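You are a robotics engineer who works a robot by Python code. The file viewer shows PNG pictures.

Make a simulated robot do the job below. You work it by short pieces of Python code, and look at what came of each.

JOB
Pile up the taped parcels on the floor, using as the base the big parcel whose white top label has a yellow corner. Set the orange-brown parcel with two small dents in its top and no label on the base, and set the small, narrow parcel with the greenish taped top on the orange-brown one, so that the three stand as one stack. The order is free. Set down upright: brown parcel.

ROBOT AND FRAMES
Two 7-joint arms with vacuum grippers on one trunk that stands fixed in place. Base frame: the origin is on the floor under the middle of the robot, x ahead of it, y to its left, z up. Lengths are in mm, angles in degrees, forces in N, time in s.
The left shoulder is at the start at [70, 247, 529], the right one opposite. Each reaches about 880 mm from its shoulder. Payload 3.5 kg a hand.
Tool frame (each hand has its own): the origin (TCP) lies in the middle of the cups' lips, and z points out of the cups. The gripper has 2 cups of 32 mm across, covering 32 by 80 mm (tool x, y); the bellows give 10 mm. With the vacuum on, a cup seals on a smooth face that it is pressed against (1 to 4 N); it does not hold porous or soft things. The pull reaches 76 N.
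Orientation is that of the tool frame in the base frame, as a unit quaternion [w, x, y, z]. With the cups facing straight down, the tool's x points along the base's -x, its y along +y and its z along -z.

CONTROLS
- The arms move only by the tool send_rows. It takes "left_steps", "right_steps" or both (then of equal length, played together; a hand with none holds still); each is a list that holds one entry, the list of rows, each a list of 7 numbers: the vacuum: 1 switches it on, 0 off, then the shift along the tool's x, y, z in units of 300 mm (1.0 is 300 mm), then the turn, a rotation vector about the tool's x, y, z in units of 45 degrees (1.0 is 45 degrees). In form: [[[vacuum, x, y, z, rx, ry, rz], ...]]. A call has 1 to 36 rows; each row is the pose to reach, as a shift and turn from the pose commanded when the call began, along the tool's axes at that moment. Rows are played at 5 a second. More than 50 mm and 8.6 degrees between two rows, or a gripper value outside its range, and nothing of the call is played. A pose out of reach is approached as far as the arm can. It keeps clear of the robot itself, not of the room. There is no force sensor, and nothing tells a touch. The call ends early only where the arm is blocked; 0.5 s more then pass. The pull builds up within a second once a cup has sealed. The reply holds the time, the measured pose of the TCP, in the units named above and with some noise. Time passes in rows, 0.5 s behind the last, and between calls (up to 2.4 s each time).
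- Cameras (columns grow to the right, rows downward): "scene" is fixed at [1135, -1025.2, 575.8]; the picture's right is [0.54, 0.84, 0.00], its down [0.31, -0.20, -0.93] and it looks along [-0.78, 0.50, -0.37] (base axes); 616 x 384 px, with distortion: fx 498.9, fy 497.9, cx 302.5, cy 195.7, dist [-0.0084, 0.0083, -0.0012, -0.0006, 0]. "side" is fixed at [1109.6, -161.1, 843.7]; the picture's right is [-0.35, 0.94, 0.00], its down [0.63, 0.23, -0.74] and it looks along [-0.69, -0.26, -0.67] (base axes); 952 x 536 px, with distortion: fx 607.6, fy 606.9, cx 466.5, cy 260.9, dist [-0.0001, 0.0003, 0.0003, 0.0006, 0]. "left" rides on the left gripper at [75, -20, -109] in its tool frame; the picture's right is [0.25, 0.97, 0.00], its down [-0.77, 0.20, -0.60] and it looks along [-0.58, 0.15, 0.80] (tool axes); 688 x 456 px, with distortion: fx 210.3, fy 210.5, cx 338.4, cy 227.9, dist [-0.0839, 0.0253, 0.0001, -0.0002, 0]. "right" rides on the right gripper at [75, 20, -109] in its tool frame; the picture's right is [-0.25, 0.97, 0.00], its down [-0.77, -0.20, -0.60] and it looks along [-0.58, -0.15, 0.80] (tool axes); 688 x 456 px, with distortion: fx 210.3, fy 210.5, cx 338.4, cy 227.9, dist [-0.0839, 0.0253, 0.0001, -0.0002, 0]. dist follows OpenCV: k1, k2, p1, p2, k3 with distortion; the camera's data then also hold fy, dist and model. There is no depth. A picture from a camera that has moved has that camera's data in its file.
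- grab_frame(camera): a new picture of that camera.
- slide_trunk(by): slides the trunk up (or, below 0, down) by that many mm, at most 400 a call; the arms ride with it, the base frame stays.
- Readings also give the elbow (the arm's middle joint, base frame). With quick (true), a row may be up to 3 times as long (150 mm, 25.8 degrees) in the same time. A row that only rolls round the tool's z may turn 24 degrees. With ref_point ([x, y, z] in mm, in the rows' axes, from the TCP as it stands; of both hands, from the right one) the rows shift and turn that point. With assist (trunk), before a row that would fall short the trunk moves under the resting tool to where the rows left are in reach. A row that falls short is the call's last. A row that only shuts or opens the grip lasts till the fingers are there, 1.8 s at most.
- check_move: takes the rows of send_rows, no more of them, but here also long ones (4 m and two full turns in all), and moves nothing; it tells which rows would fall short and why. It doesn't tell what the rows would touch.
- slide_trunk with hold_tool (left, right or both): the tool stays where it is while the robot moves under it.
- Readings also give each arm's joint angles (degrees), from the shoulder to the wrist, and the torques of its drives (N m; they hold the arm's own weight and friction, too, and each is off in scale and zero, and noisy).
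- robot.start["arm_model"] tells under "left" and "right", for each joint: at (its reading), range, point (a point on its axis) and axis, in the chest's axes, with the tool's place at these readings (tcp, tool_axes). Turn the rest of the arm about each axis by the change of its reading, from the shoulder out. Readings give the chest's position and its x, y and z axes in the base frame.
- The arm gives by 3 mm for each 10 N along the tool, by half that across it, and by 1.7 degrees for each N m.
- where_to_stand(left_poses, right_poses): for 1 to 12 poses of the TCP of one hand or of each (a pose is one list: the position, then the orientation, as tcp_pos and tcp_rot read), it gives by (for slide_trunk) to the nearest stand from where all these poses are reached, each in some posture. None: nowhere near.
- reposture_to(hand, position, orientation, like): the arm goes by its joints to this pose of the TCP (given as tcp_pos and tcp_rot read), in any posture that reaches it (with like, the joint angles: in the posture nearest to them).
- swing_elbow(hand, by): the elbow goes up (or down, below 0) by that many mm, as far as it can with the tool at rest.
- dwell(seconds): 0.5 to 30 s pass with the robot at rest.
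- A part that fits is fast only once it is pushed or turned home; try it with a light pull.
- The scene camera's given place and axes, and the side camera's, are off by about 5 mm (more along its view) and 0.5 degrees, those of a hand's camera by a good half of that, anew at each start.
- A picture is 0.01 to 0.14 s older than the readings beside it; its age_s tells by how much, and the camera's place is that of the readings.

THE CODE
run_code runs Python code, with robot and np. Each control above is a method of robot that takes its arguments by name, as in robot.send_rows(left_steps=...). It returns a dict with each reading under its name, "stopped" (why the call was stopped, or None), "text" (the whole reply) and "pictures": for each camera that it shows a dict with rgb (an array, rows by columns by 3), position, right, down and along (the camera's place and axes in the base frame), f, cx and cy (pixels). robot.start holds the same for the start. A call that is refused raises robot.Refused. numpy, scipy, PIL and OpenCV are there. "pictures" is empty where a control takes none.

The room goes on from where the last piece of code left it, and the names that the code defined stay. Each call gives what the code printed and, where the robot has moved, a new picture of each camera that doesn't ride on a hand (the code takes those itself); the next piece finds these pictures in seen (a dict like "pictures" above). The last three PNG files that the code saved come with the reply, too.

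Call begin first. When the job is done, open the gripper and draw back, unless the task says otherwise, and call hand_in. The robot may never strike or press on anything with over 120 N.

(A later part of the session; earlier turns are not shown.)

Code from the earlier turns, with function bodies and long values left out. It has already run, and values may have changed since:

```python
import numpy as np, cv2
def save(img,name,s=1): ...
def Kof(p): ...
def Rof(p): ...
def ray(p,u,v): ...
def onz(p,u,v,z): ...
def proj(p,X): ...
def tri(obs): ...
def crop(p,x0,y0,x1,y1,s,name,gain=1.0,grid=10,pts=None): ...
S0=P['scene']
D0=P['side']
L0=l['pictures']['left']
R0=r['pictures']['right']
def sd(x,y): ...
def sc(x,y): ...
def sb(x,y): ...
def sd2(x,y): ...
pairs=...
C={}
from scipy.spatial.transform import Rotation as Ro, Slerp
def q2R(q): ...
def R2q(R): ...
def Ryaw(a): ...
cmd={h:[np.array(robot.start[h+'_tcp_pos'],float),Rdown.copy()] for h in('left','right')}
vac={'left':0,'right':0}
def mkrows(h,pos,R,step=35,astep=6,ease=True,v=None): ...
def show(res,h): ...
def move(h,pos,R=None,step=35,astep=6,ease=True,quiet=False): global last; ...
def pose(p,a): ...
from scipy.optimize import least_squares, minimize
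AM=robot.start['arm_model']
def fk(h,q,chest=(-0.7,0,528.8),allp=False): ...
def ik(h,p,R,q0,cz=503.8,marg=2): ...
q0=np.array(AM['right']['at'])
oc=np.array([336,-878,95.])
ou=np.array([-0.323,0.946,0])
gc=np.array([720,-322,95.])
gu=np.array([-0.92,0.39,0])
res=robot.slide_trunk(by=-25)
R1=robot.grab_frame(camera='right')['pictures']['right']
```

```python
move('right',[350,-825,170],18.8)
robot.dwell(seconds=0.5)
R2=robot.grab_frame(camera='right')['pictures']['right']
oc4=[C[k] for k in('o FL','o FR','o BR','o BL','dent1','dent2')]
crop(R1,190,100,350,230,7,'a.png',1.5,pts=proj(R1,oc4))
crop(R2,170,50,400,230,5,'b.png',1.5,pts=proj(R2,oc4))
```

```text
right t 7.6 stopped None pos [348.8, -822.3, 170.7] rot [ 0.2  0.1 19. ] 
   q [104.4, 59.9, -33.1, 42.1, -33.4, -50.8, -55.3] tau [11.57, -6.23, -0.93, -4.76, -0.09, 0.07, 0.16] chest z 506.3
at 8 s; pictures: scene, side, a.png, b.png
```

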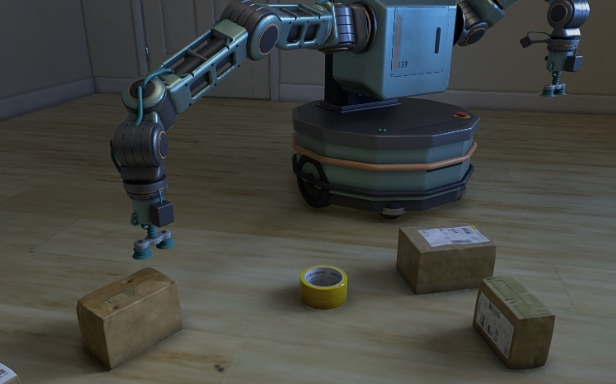

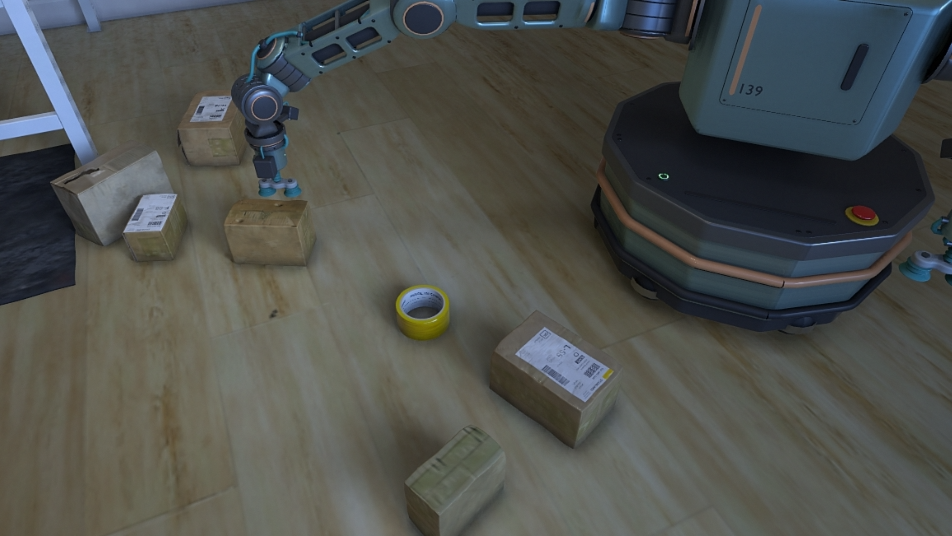

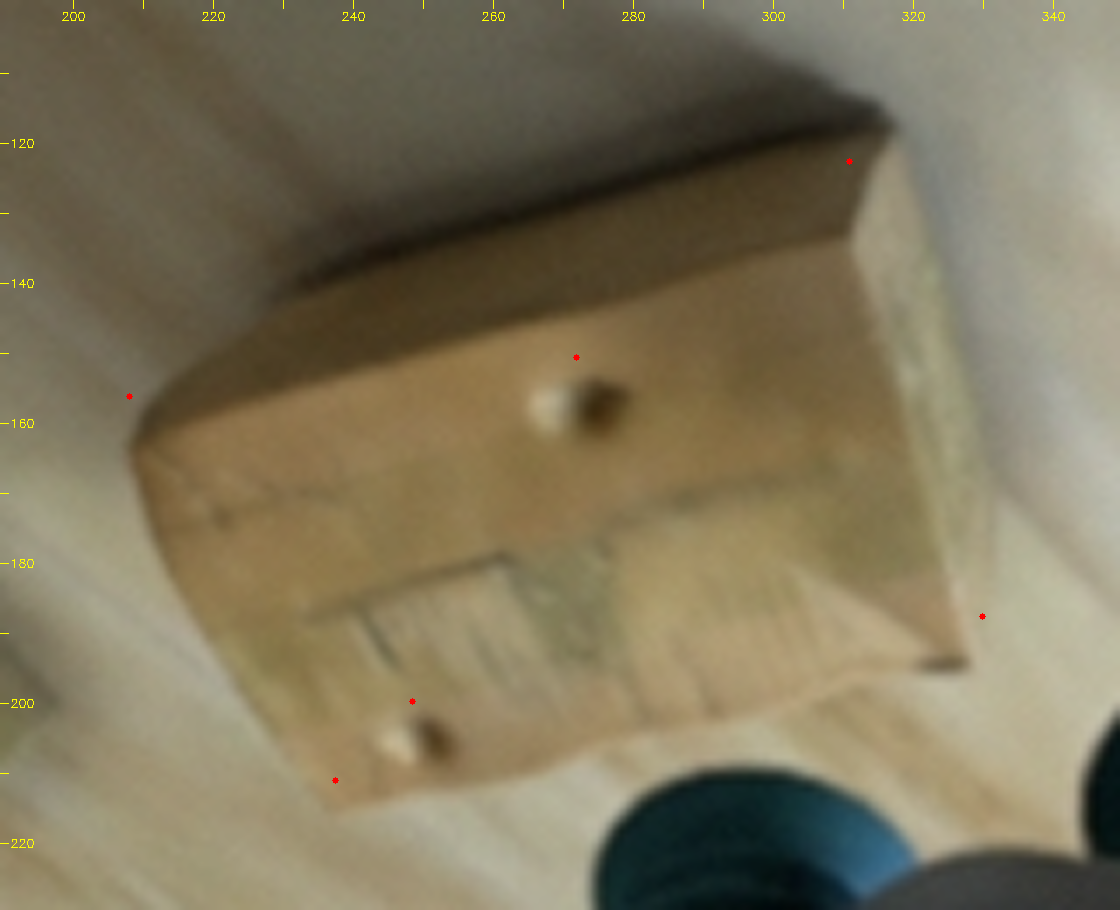

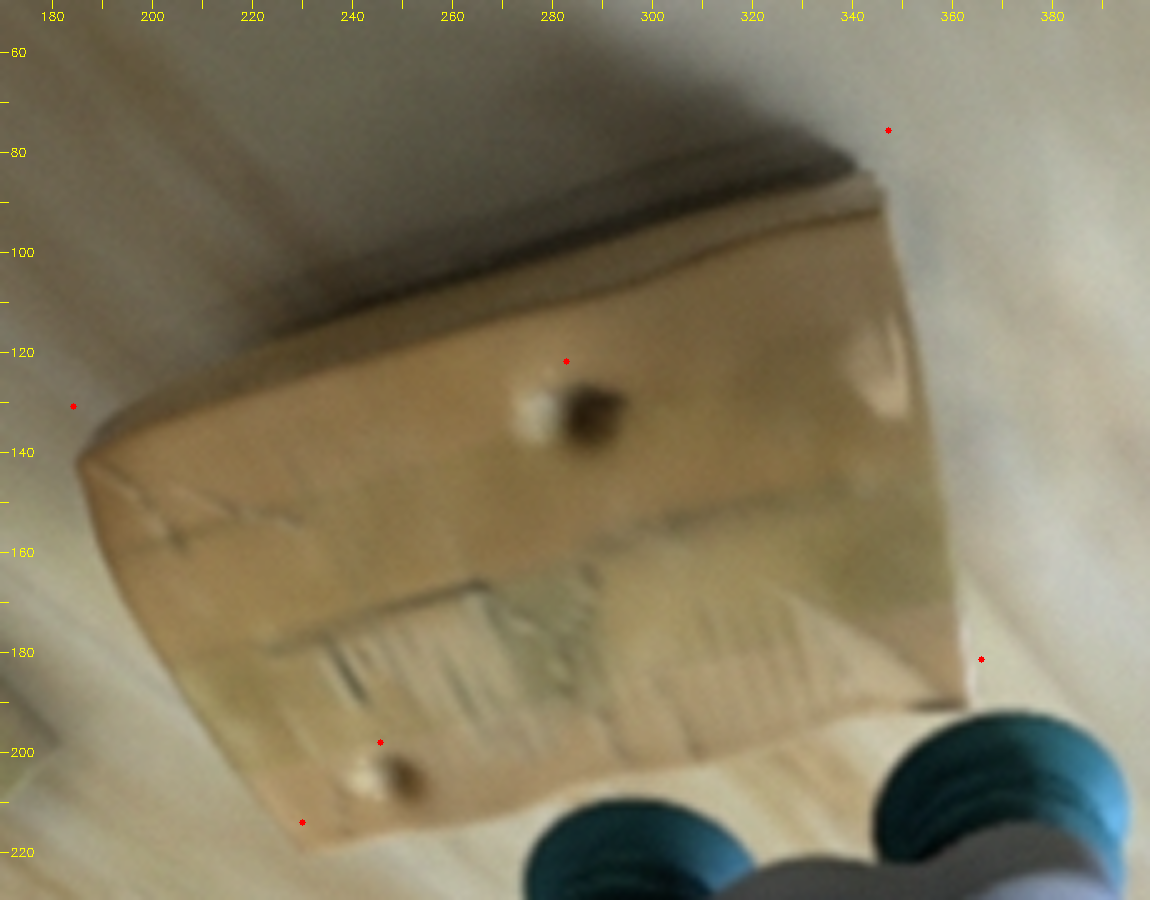

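```python
def c1(x,y): return (190+x/7-.5,100+y/7-.5)
def c2(x,y): return (170+x/5-.5,50+y/5-.5)
hp={'o FL':(c1(337,810),c2(305,850)),'o FR':(c1(968,668),c2(967,708)),'o BR':(c1(852,237),c2(884,208)),'o BL':(c1(130,447),c2(77,463)),'dent1':(c1(577,408),c2(567,416)),'dent2':(c1(418,740),c2(386,778))}
for k,(a,b) in hp.items():
    print(k,'hand',*tri([(R1,*a),(R2,*b)]),'all',*tri([(R1,*a),(R2,*b),(D0,*pairs[k][0]),(S0,*pairs[k][1])]),'z98',onz(R1,*a,98),onz(R2,*b,98))
res=robot.dwell(seconds=0.5); show(res,'right')
p=np.array(res['right_tcp_pos']);R=q2R(res['right_tcp_rot'])
th=np.linspace(0,2*np.pi,12,endpoint=False)
def cups(p,R): return np.array([p+R@np.array([16*np.cos(t),s*24+16*np.sin(t),0]) for s in(-1,1) for t in th])
a=crop(seen['scene'],115,215,195,275,8,None,1.6,pts=proj(seen['scene'],cups(p,R)))
b=crop(seen['side'],240,155,320,215,8,None,1.6,pts=proj(seen['side'],cups(p,R)))
save(np.hstack([a,b]),'a.png')
crop(R2,250,170,420,280,6,'b.png',1.6,pts=proj(R2,cups(p,R)))
```

```text
o FL hand [ 415.8 -941.8   85.1] [0.1, 0.1] all [ 404.2 -933.1   99.8] [1.2, 0.5, 2.8, 2.1] z98 [ 406.8 -934.8   98. ] [ 406.2 -934.3   98. ]
o FR hand [ 361.3 -799.3  102.3] [0.5, 0.5] all [ 360.7 -797.7  100.2] [2.5, 1.7, 5.2, 2.0] z98 [ 364.2 -799.3   98. ] [ 363.  -798.7   98. ]
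o BR hand [ 282.2 -822.1  101.9] [0.7, 0.7] all [ 280.8 -821.7  100.4] [2.2, 1.4, 4.7, 3.7] z98 [ 283.6 -821.9   98. ] [ 281.9 -822.5   98. ]
o BL hand [ 327.7 -958.3   95.8] [0.1, 0.1] all [ 325.2 -955.1   99.2] [1.4, 1.3, 3.9, 2.2] z98 [ 326.9 -957.1   98. ] [ 326.9 -956.6   98. ]
dent1 hand [ 313.6 -869.9  104.1] [0.0, 0.0] all [ 313.2 -870.2  101.1] [1.4, 1.1, 3.9, 2.8] z98 [ 315.7 -871.7   98. ] [ 315.  -871.3   98. ]
dent2 hand [ 426.7 -942.    35.8] [0.4, 0.4] all [ 384.1 -911.7  101.5] [1.4, 0.5, 2.9, 2.7] z98 [ 387.9 -913.5   98. ] [ 386.9 -913.3   98. ]
right t 8.6 stopped None pos [348.9, -822.3, 170.6] rot [ 0.1  0.  19. ] 
   q [104.5, 59.9, -33.3, 42.3, -33.5, -50.6, -55.3] tau [11.02, -6.3, -0.93, -5.17, 0.08, 0.01, 0.17] chest z 506.3
at 9 s; pictures: scene, side, a.png, b.png
```

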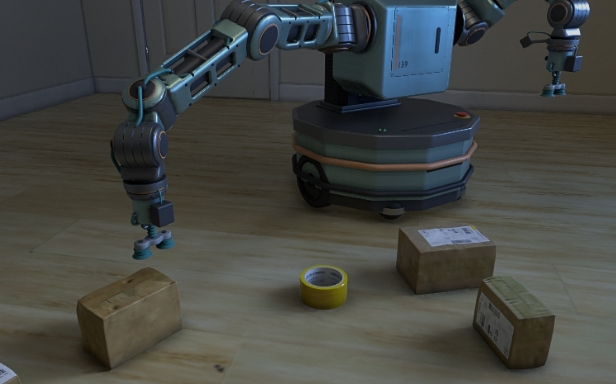

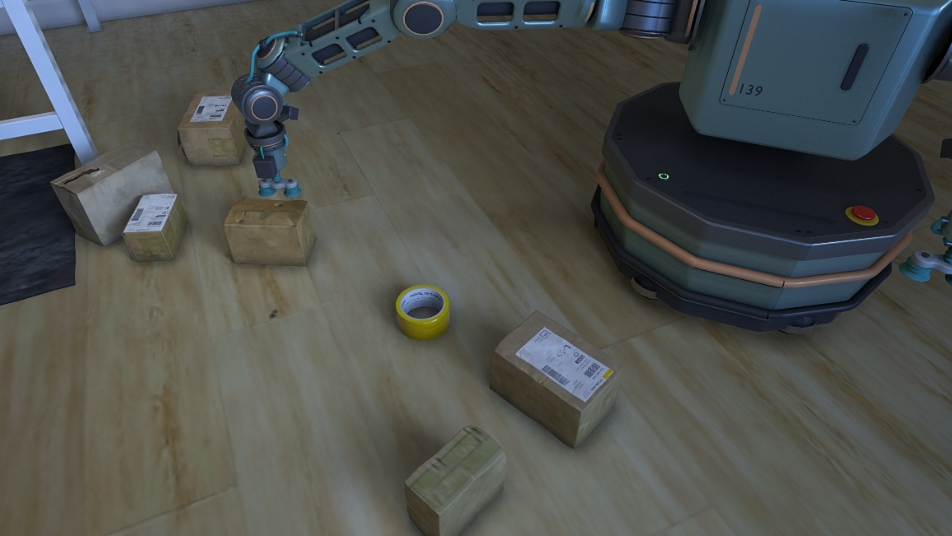

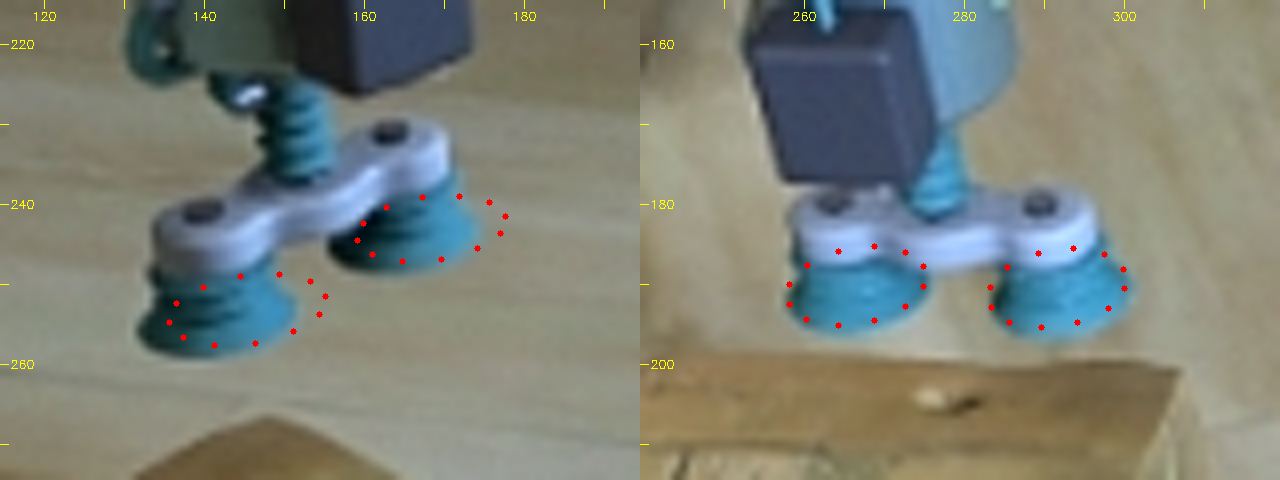

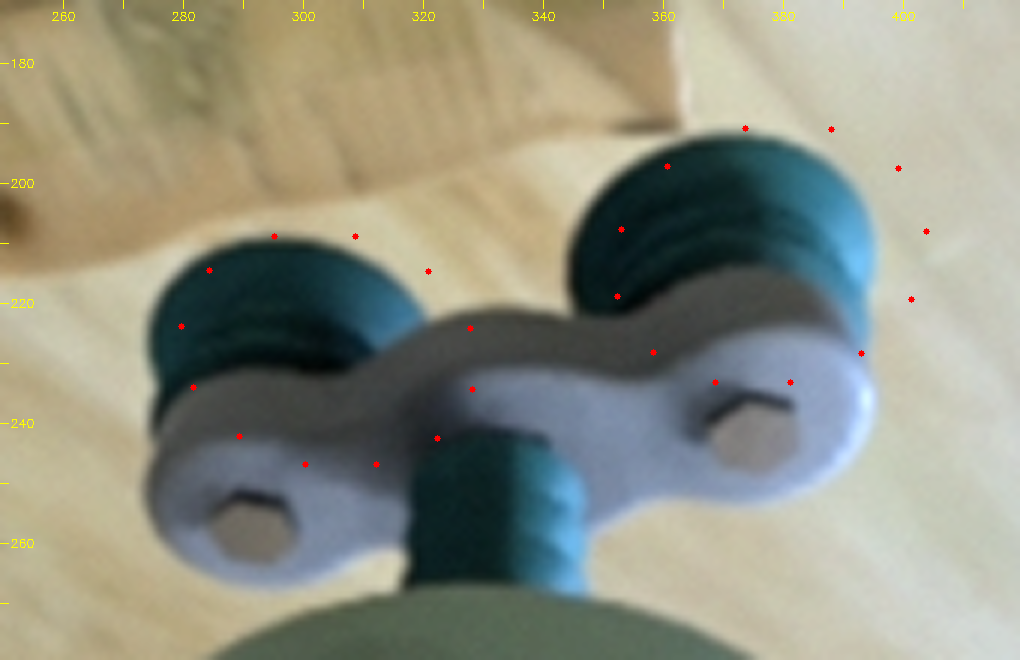

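```python
def adj(p,x):
    R=Rof(p); q=dict(p); q['position']=np.array(p['position'])+R.T@x[:3]
    Rn=Ro.from_rotvec(x[3:],degrees=True).as_matrix()@R
    q['right'],q['down'],q['along']=Rn; return q
cams=['scene','side','right','left']
OBS=[] # (cam, pic, key or fixed point, uv, sigma)
for k,(a,b) in pairs.items():
    if b is None: continue
    OBS+= [('side',D0,k,a,1.0),('scene',S0,k,b,1.0)]
for k,(a,b) in hp.items(): OBS+=[('right',R1,k,a,1.2),('right',R2,k,b,1.2)]
def cl(x,y): return (160+x/5-.5,40+y/5-.5)
def cr(x,y): return (430+x/6-.5,160+y/6-.5)
for k,a in {'base TL':cl(165,92),'base FL':cl(93,425),'base FR':cl(525,692),'lab1':cl(252,240),'lab2':cl(186,450),'lab3':cl(527,662),'lab4':cl(625,492),'g far L':cl(180,793),'g far R':cl(318,862),'g near L':cl(110,975),'g near R':cl(232,1033)}.items(): OBS.append(('left',L0,k,a,1.0))
for k,a in {'base TL':cr(448,207),'base FL':cr(297,435),'base FLbot':cr(184,312),'lab1':cr(494,268),'lab2':cr(383,425),'lab3':cr(652,455),'lab4':cr(780,310),'g far L':cr(283,657),'g far R':cr(385,662),'g near L':cr(157,808),'g near Lbot':cr(88,667)}.items(): OBS.append(('right',R0,k,a,1.0))
for s,dh in((-1,(-6,.8)),(1,(-8.3,1.4))):
    X=p+R@np.array([0,24*s,0])
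    OBS+=[('scene',S0,X,proj(S0,X)[0]+(-3.7,1.2),0.6),('side',D0,X,proj(D0,X)[0]+(.3,1.2),0.6),('right',R2,X,proj(R2,X)[0]+dh,1.0)]
def BA():
    keys=sorted({o[2] for o in OBS if isinstance(o[2],str)})
    for k in keys:
        if k not in C: C[k]=tri([(o[1],*o[3]) for o in OBS if isinstance(o[2],str) and o[2]==k])[0]
    x0=np.r_[np.zeros(24),np.concatenate([C[k] for k in keys])]
    def f(x):
        r=[]
        for c,pic,k,uv,sg in OBS:
            i=cams.index(c); X=x[24+3*keys.index(k):][:3] if isinstance(k,str) else k
            r+=list((proj(adj(pic,x[6*i:6*i+6]),X)[0]-uv)/sg)
        for i in range(4):
            s=1 if i<2 else .6
            r+=list(x[6*i:6*i+3]/(np.array([4,4,7])*s))+list(x[6*i+3:6*i+6]/(.4*s))
        for j,k in enumerate(keys):
            if k.endswith('bot'): r.append((x[24+3*j+2]-1)/2)
        return np.array(r)
    s=least_squares(f,x0,loss='soft_l1')
    global CX,W
    CX={c:s.x[6*i:6*i+6] for i,c in enumerate(cams)};W={k:s.x[24+3*j:27+3*j] for j,k in enumerate(keys)}
    print('rms',np.sqrt(np.mean(s.fun**2)))
    for c in cams: print(c,np.round(CX[c],2).tolist())
    for k in keys: print(k,W[k])
BA()
```

```text
rms 0.3395633466386177
scene [1.83, -0.77, 0.62, -0.03, -0.26, -0.17]
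side [-1.24, -0.44, 5.06, -0.17, 0.01, 0.22]
right [4.6, -0.37, -2.61, -0.13, 0.01, 0.04]
left [1.75, 1.23, 3.12, 0.06, -0.12, -0.03]
base FL [ 512.9 -338.    97.1]
base FLbot [ 514.9 -341.7    1.1]
base FR [ 575.9 -185.3   99.5]
base TL [ 410.4 -298.7  102. ]
dent1 [ 311.9 -866.4  102.4]
dent2 [ 383.  -908.1  102.4]
g far L [ 655.5 -326.4  100.7]
g far R [ 675.6 -269.9  100.5]
g near L [ 765.7 -374.8  101.2]
g near Lbot [ 764.9 -375.3    1.7]
g near R [ 789.4 -317.4  102.9]
lab1 [ 442.5 -276.1  103.1]
lab2 [ 512.  -304.4  101.5]
lab3 [ 561.3 -183.7  102.5]
lab4 [ 491.6 -155.1  102.8]
o BL [ 324.  -951.7  100.6]
o BR [ 279.4 -818.1  102.1]
o FL [ 403.1 -929.5  100.8]
o FLbot [ 406.6 -933.     2.6]
o FR [ 359.6 -794.2  101.5]
o FRbot [ 360.3 -791.7    0.9]
at 9 s; pictures: none, as the robot has not moved
```

```python
def cal(pic,c): return adj(pic,CX[c])
def grab(c): return cal(robot.grab_frame(camera=c)['pictures'][c],c)
oc=np.mean([W[k] for k in('o FL','o FR','o BR','o BL')],0);ou=np.array([np.cos(np.radians(108.1)),np.sin(np.radians(108.1)),0]);ov=np.array([ou[1],-ou[0],0])
print(oc)
for off in (18,20,22,24,26,28):
    print(off,robot.check_move(right_steps=[mkrows('right',np.r_[(oc+off*ou)[:2],94],Ryaw(18.1))])['text'][:120])
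og=oc+24*ou
move('right',[og[0],og[1],118],18.1,step=15)
res=robot.dwell(seconds=0.5); show(res,'right')
R3=grab('right')
p=np.array(res['right_tcp_pos']);R=q2R(res['right_tcp_rot'])
crop(R3,170,100,450,300,4,'a.png',1.5,pts=np.vstack([proj(R3,cups(np.r_[p[:2],101.5],R)),proj(R3,[W[k] for k in hp])]))
```

```text
[ 341.5 -873.4  101.2]
18 right hand would fall short: row 4 (row 4: the arm is stretched; short by 9.0 mm and 0.0 degrees; no clear posture reach
20 right hand would fall short: row 4 (row 4: the arm is stretched; short by 5.0 mm and 0.0 degrees; no clear posture reach
22 every row is in reach
24 every row is in reach
26 every row is in reach
28 every row is in reach
right t 10.4 stopped None pos [333.7, -850.3, 117.6] rot [ 0.1 -0.2 17.9] 
   q [74.8, 66.2, 5.1, 21.9, -18.8, -60.6, -67.5] tau [9.89, 6.19, 0.53, -5.68, -0.1, 0.09, 0.23] chest z 506.3
right t 10.9 stopped None pos [333.9, -850.3, 117.1] rot [ 0.1 -0.2 17.9] 
   q [74.6, 66.2, 5.3, 21.8, -18.6, -60.6, -67.7] tau [9.18, 6.44, 0.72, -6.08, -0.01, 0.01, 0.18] chest z 506.3
at 11 s; pictures: scene, side, a.png
```

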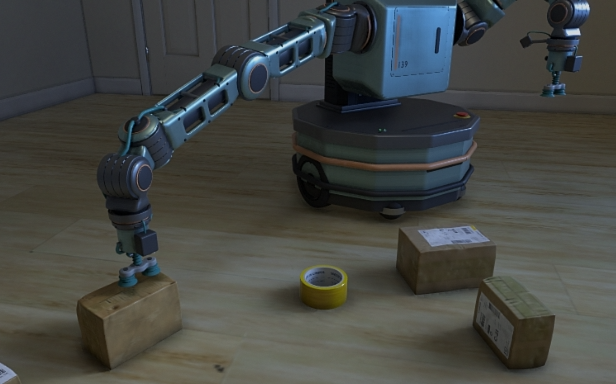

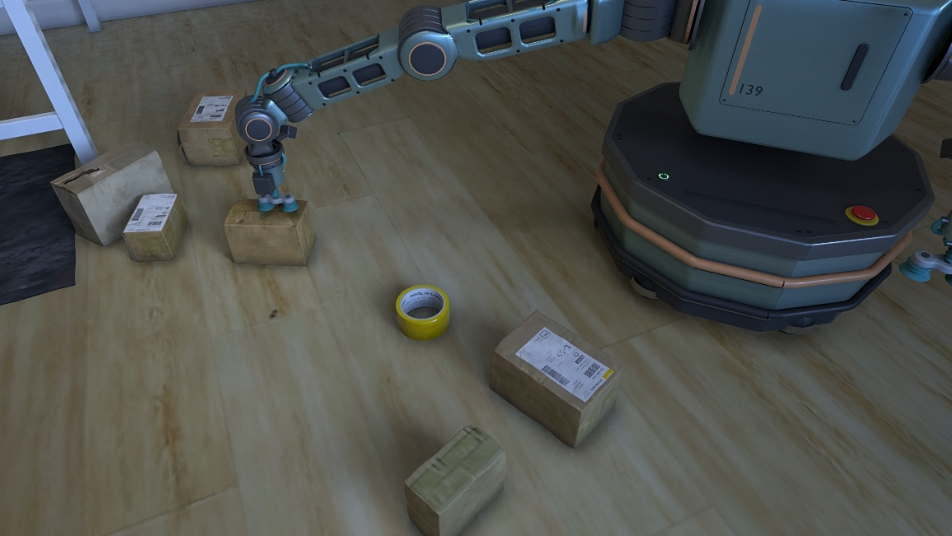

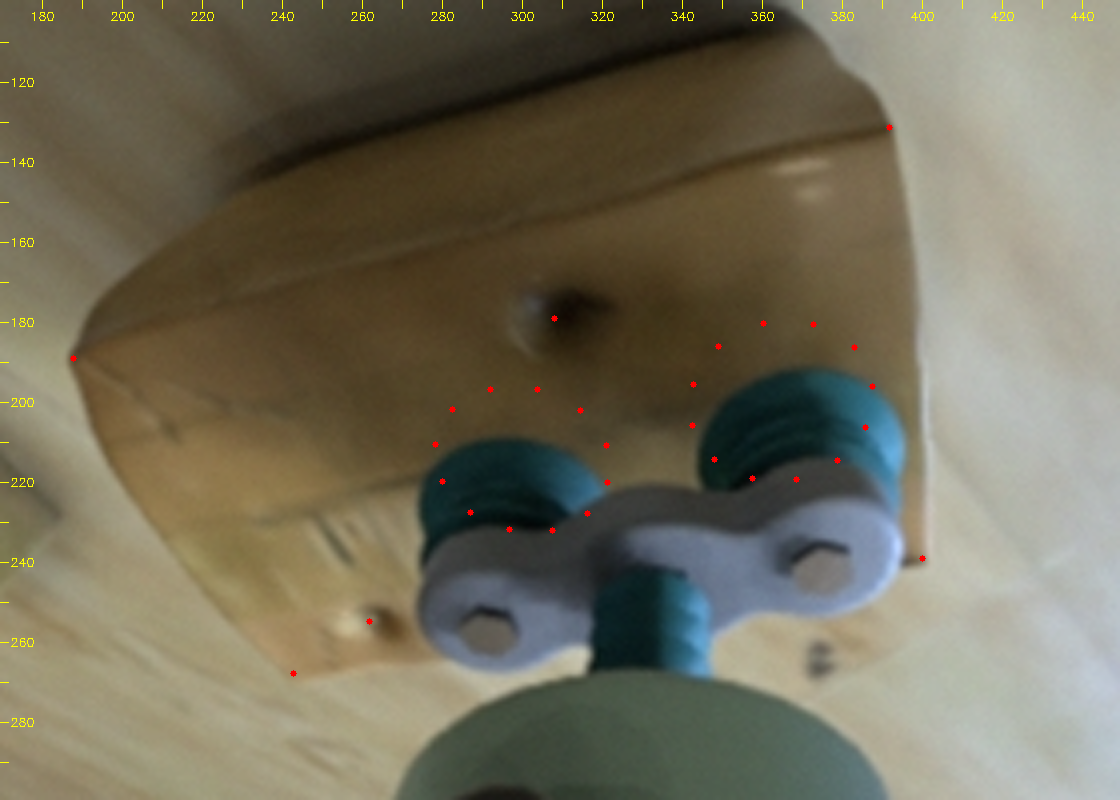

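```python
og=oc+25*ou
move('right',[og[0],og[1],104],18.1,step=8)
move('right',[og[0],og[1],96],18.1,step=4)
def setvac(h,v,n=5):
    vac[h]=v
    res=robot.send_rows(**{h+'_steps':[[[v,0,0,0,0,0,0]]*n]}); show(res,h); return res
R4=grab('right')
setvac('right',1,6)
R5=grab('right')
save(np.vstack([crop(R4,170,110,450,290,3,None,1.6),crop(R5,170,110,450,290,3,None,1.6)]),'a.png')
```

```text
right t 11.9 stopped None pos [333.8, -848.5, 102.9] rot [ 0.1 -0.2 17.9] 
   q [68.8, 65.5, 13.0, 19.0, -14.2, -61.5, -71.5] tau [10.24, 8.81, 0.62, -5.61, -0.05, 0.14, 0.23] chest z 506.3
right t 12.8 stopped None pos [333.8, -846.8, 98.7] rot [ 0.  -0.2 17.9] 
   q [65.4, 65.0, 17.5, 16.9, -11.3, -62.3, -74.1] tau [7.97, 10.07, 1.32, -4.56, 0.13, -0.37, 0.16] chest z 506.4
right t 15.0 stopped None pos [333.3, -847.0, 98.6] rot [ 0.   0.  18.2] 
   q [63.5, 64.5, 20.1, 15.1, -9.1, -63.6, -76.0] tau [-11.61, -10.3, -0.17, 17.58, 0.22, -0.27, 0.21] chest z 506.3
at 15 s; pictures: scene, side, a.png
```

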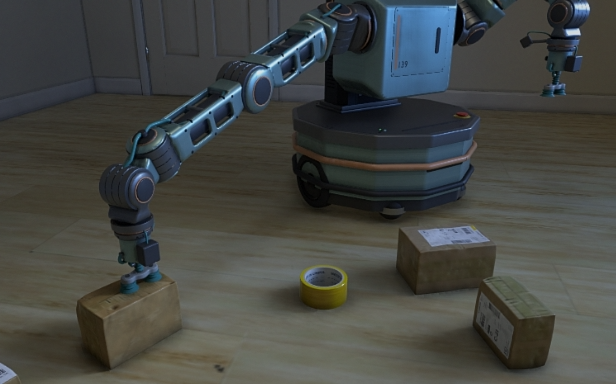

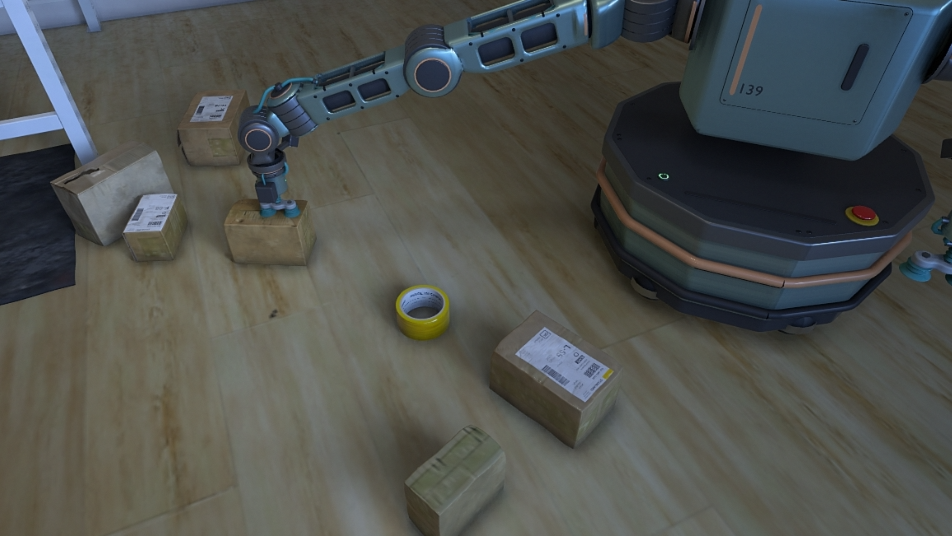

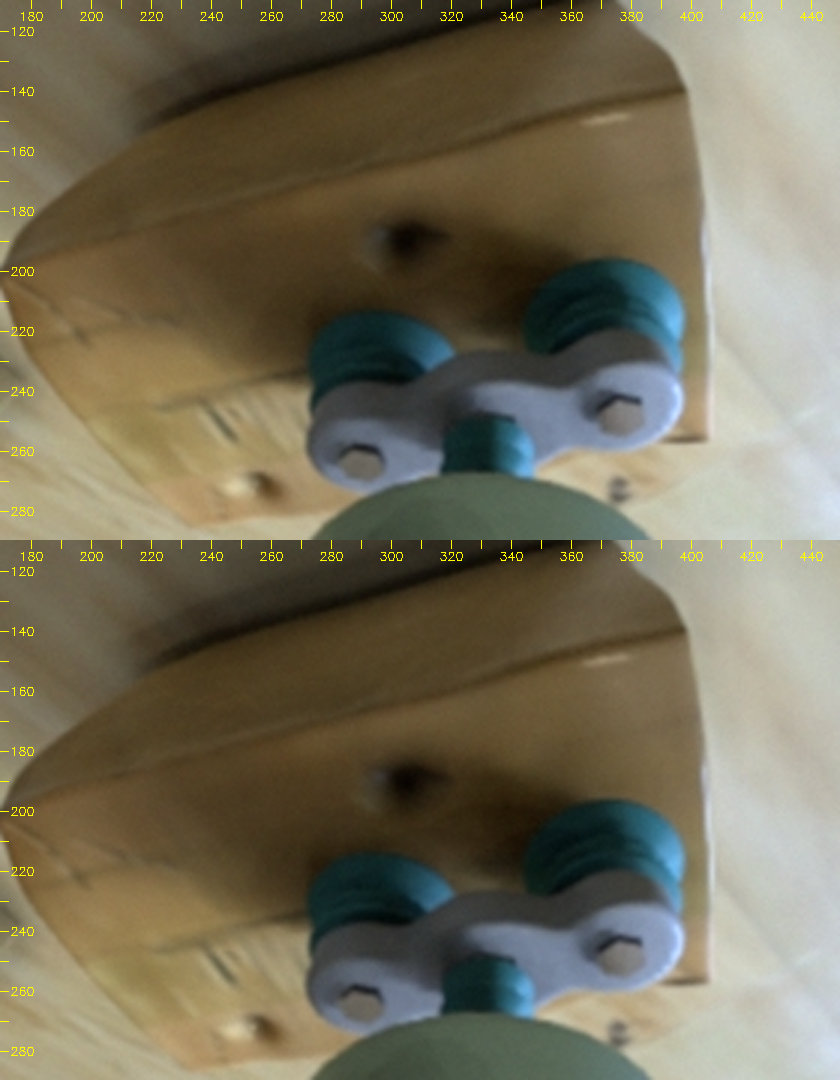

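```python
move('right',[og[0]-1,og[1]+4,125],18.1,step=6)
res=robot.dwell(seconds=0.5); show(res,'right')
R6=grab('right')
a=crop(R6,150,100,450,300,3,None,1.6)
save(a,'a.png')
S=grab('scene');crop(S,50,220,210,384,6,'b.png',1.6)
```

```text
right t 16.8 stopped None pos [331.5, -844.0, 127.4] rot [ 0.1  0.  17.9] 
   q [82.5, 65.9, -6.1, 27.0, -24.6, -57.6, -62.3] tau [-10.63, -2.36, 0.78, 14.78, 0.03, 0.02, 0.19] chest z 506.3
right t 17.3 stopped None pos [331.4, -843.9, 127.1] rot [ 0.2  0.  17.9] 
   q [82.5, 65.9, -6.0, 27.0, -24.6, -57.6, -62.3] tau [-10.78, -2.54, 0.54, 14.64, -0.02, 0.08, 0.15] chest z 506.3
at 17 s; pictures: scene, side, a.png, b.png
```

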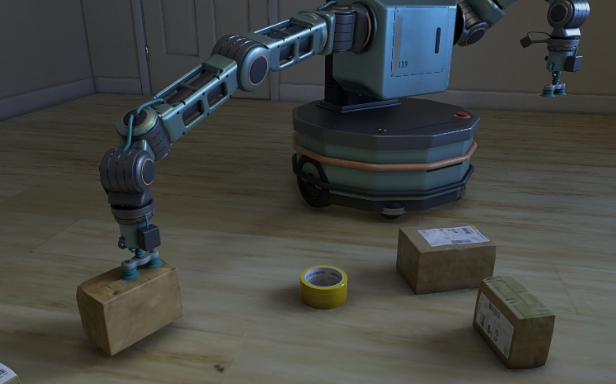

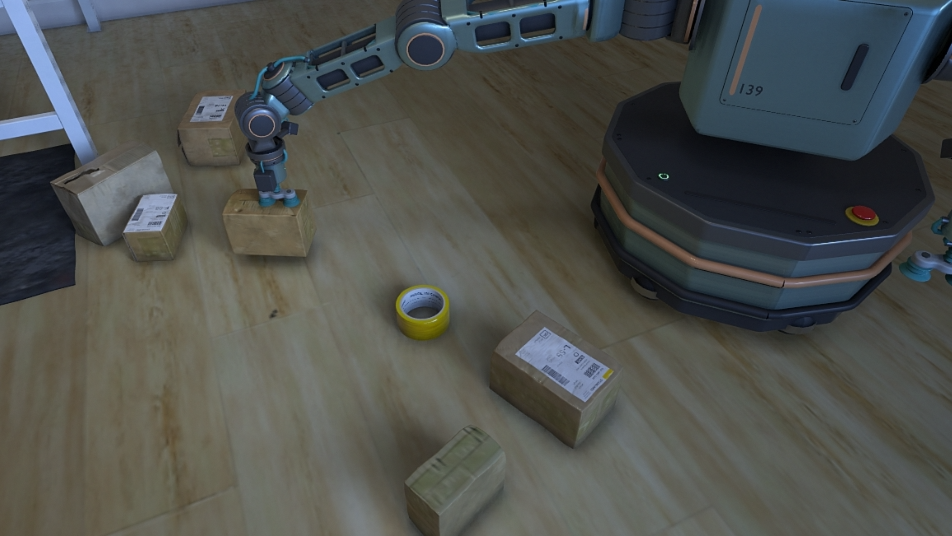

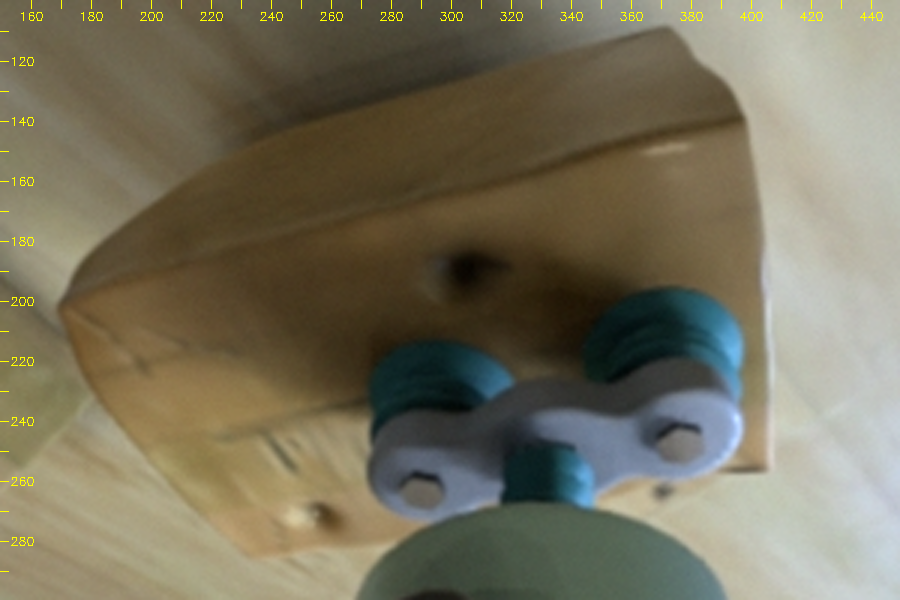

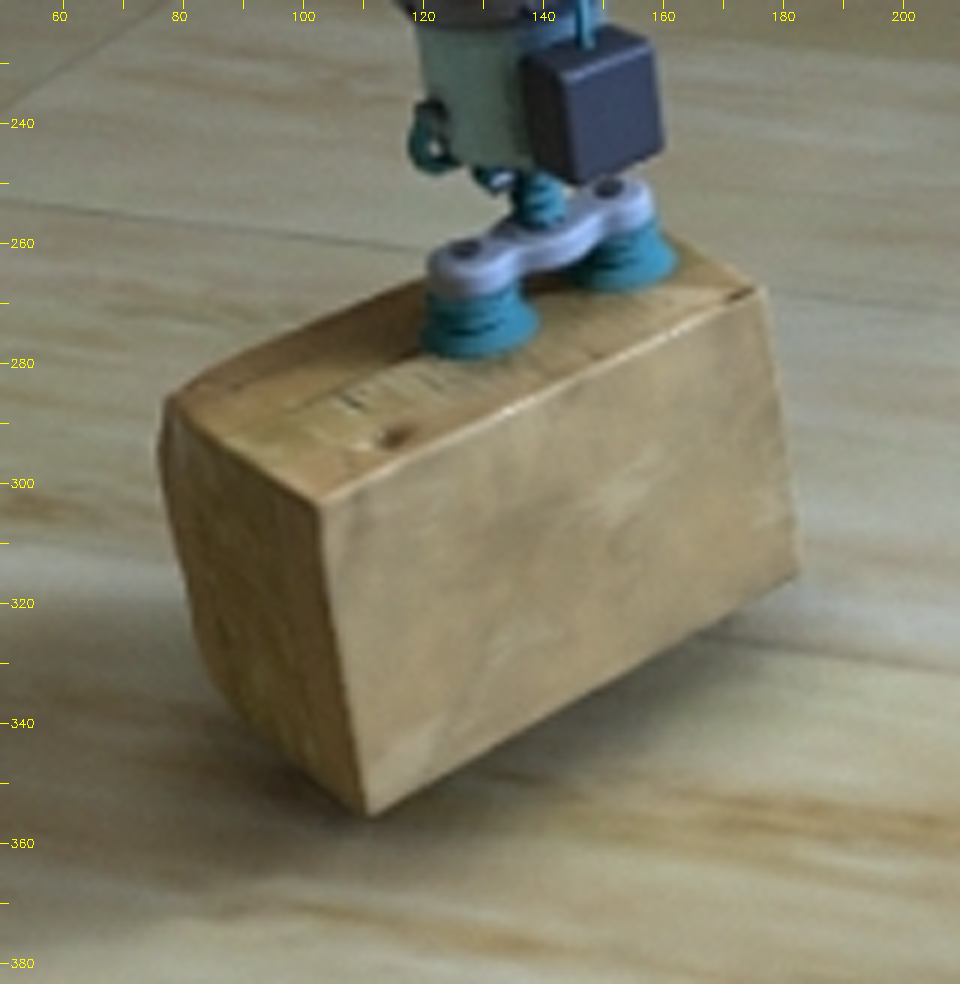

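```python
bc=(W['base TL']+W['base FR'])/2; ba=67.8
bu=np.array([np.cos(np.radians(ba)),np.sin(np.radians(ba)),0]);bv=np.array([bu[1],-bu[0],0])
print(bc)
pg=np.array([333.3,-847.0,98.6]);Rg=Ryaw(18.2)
inhand={k:Rg.T@(W[k]-pg) for k in W if k.startswith('o ') or k.startswith('dent')}
oc_t=Rg.T@(oc-pg);print(oc_t)
Rp=Ryaw(ba-108.1+18.2)
pp=bc-Rp@oc_t;print(pp)
move('right',[335,-790,255],18.1,step=20)
print(robot.check_move(right_steps=[mkrows('right',[pp[0],pp[1],255],Rp,step=30)])['text'])
move('right',[pp[0],pp[1],255],Rp,step=30)
res=robot.dwell(seconds=0.7); show(res,'right')
R7=grab('right');save(R7['rgb'],'a.png',2)
```

```text
[ 493.2 -242.   100.8]
[  0.4 -27.6  -2.6]
[ 504.  -216.5   98.1]
right t 20.2 stopped None pos [335.7, -786.8, 256.5] rot [ 0.1  0.  17.9] 
   q [124.5, 47.6, -59.2, 63.2, -43.4, -44.0, -51.4] tau [-9.28, 12.0, 5.71, 12.03, 0.05, -0.01, 0.19] chest z 502.7
every row is in reach
right t 26.7 stopped None pos [503.7, -215.2, 256.2] rot [ -0.1   0.1 -22. ] 
   q [135.5, -11.4, -6.4, 111.7, -13.6, -23.4, 30.9] tau [-15.35, 0.59, 3.77, 8.85, -0.04, 0.15, 0.08] chest z 503.5
right t 27.4 stopped None pos [503.6, -215.3, 256.0] rot [ -0.1   0.  -21.9] 
   q [135.5, -11.4, -6.4, 111.8, -13.7, -23.4, 30.8] tau [-14.68, 0.66, 3.76, 8.49, 0.04, 0.04, 0.16] chest z 503.5
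at 27 s; pictures: scene, side, a.png
```

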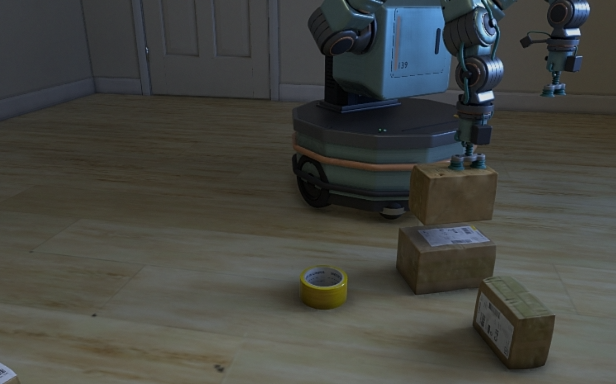

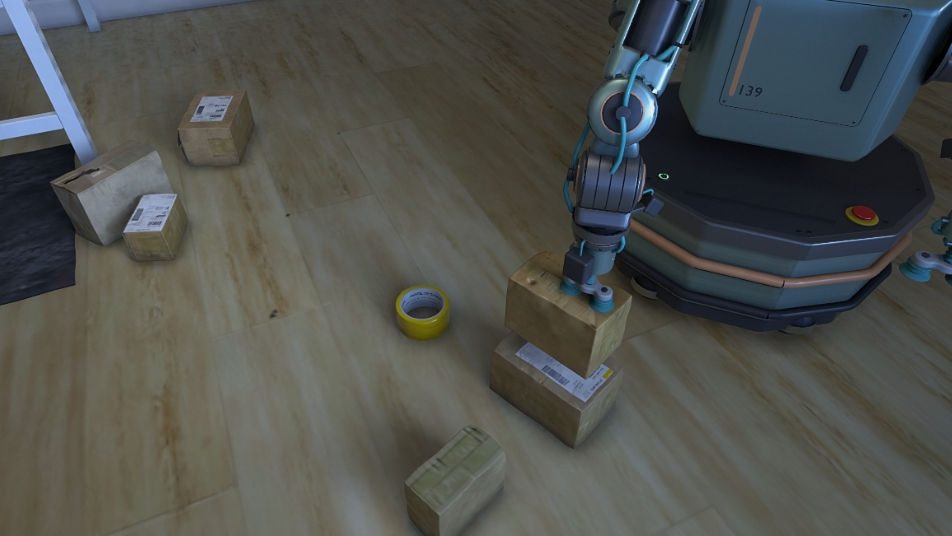

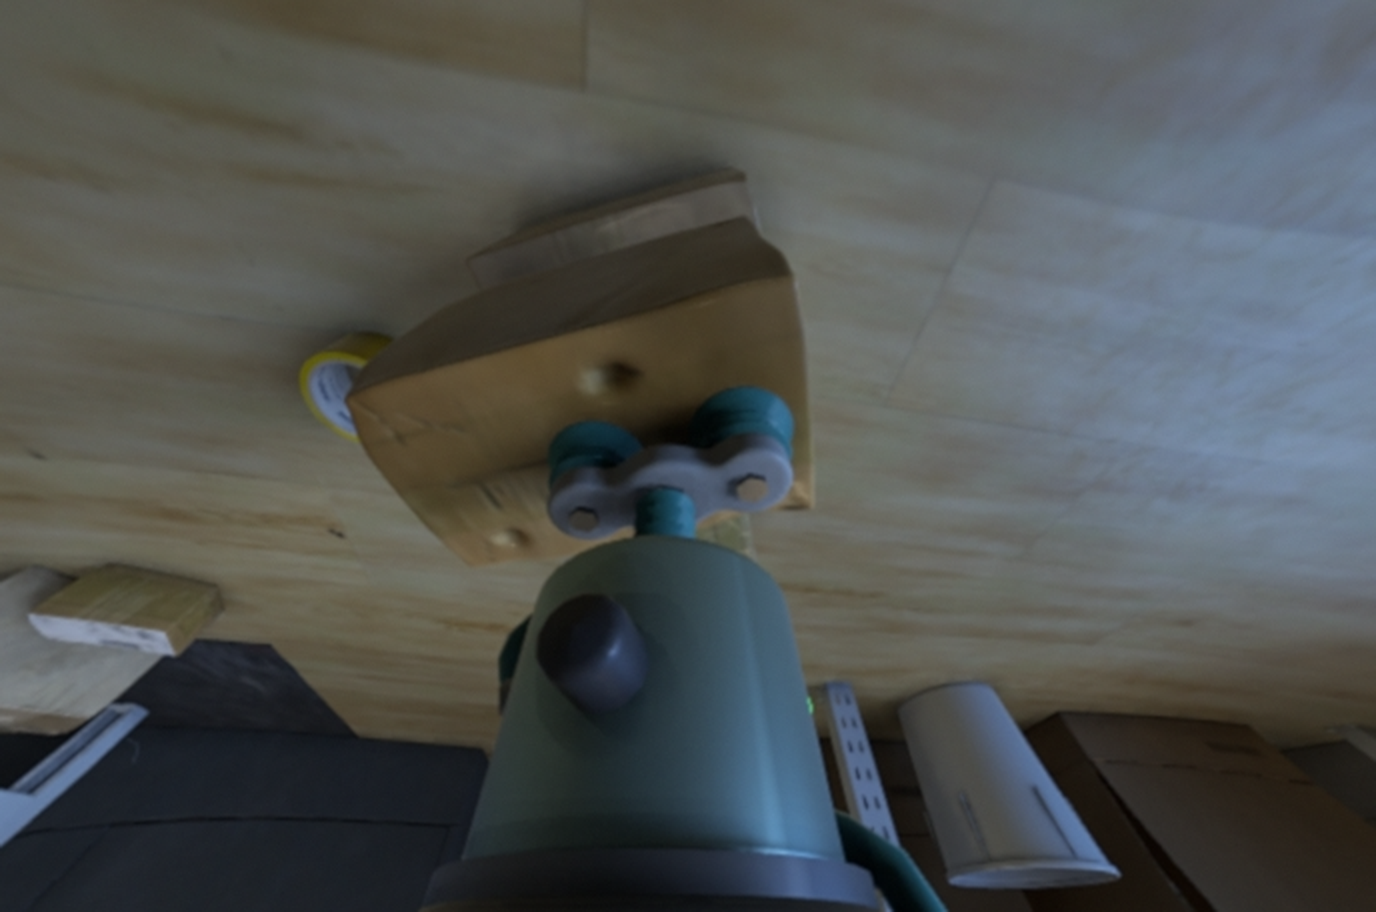

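```python
move('right',[pp[0],pp[1]-1,213],Rp,step=12)
res=robot.dwell(seconds=0.5); show(res,'right')
p=np.array(res['right_tcp_pos']);R=q2R(res['right_tcp_rot'])
pts=[p+R@v for v in inhand.values()]+[W[k] for k in W if k.startswith('base')]
S=grab('scene');D=grab('side');R8=grab('right')
crop(S,380,160,520,305,7,'a.png',1.6,pts=proj(S,pts))
crop(D,475,255,650,455,5,'b.png',1.6,pts=proj(D,pts))
crop(R8,150,60,450,300,3,'c.png',1.6,pts=proj(R8,pts))
```

```text
right t 29.0 stopped None pos [504.1, -215.6, 213.6] rot [ -0.1   0.  -21.9] 
   q [129.3, -11.1, -6.4, 110.0, -12.7, -19.0, 30.7] tau [-13.94, -0.13, 4.04, 7.45, 0.02, -0.01, 0.2] chest z 503.5
right t 29.5 stopped None pos [504.0, -215.5, 213.8] rot [ -0.1   0.  -21.9] 
   q [129.3, -11.2, -6.4, 110.0, -12.6, -19.0, 30.7] tau [-13.75, 0.01, 3.9, 7.46, -0.05, -0.05, 0.2] chest z 503.5
at 30 s; pictures: scene, side, a.png, b.png, c.png
```

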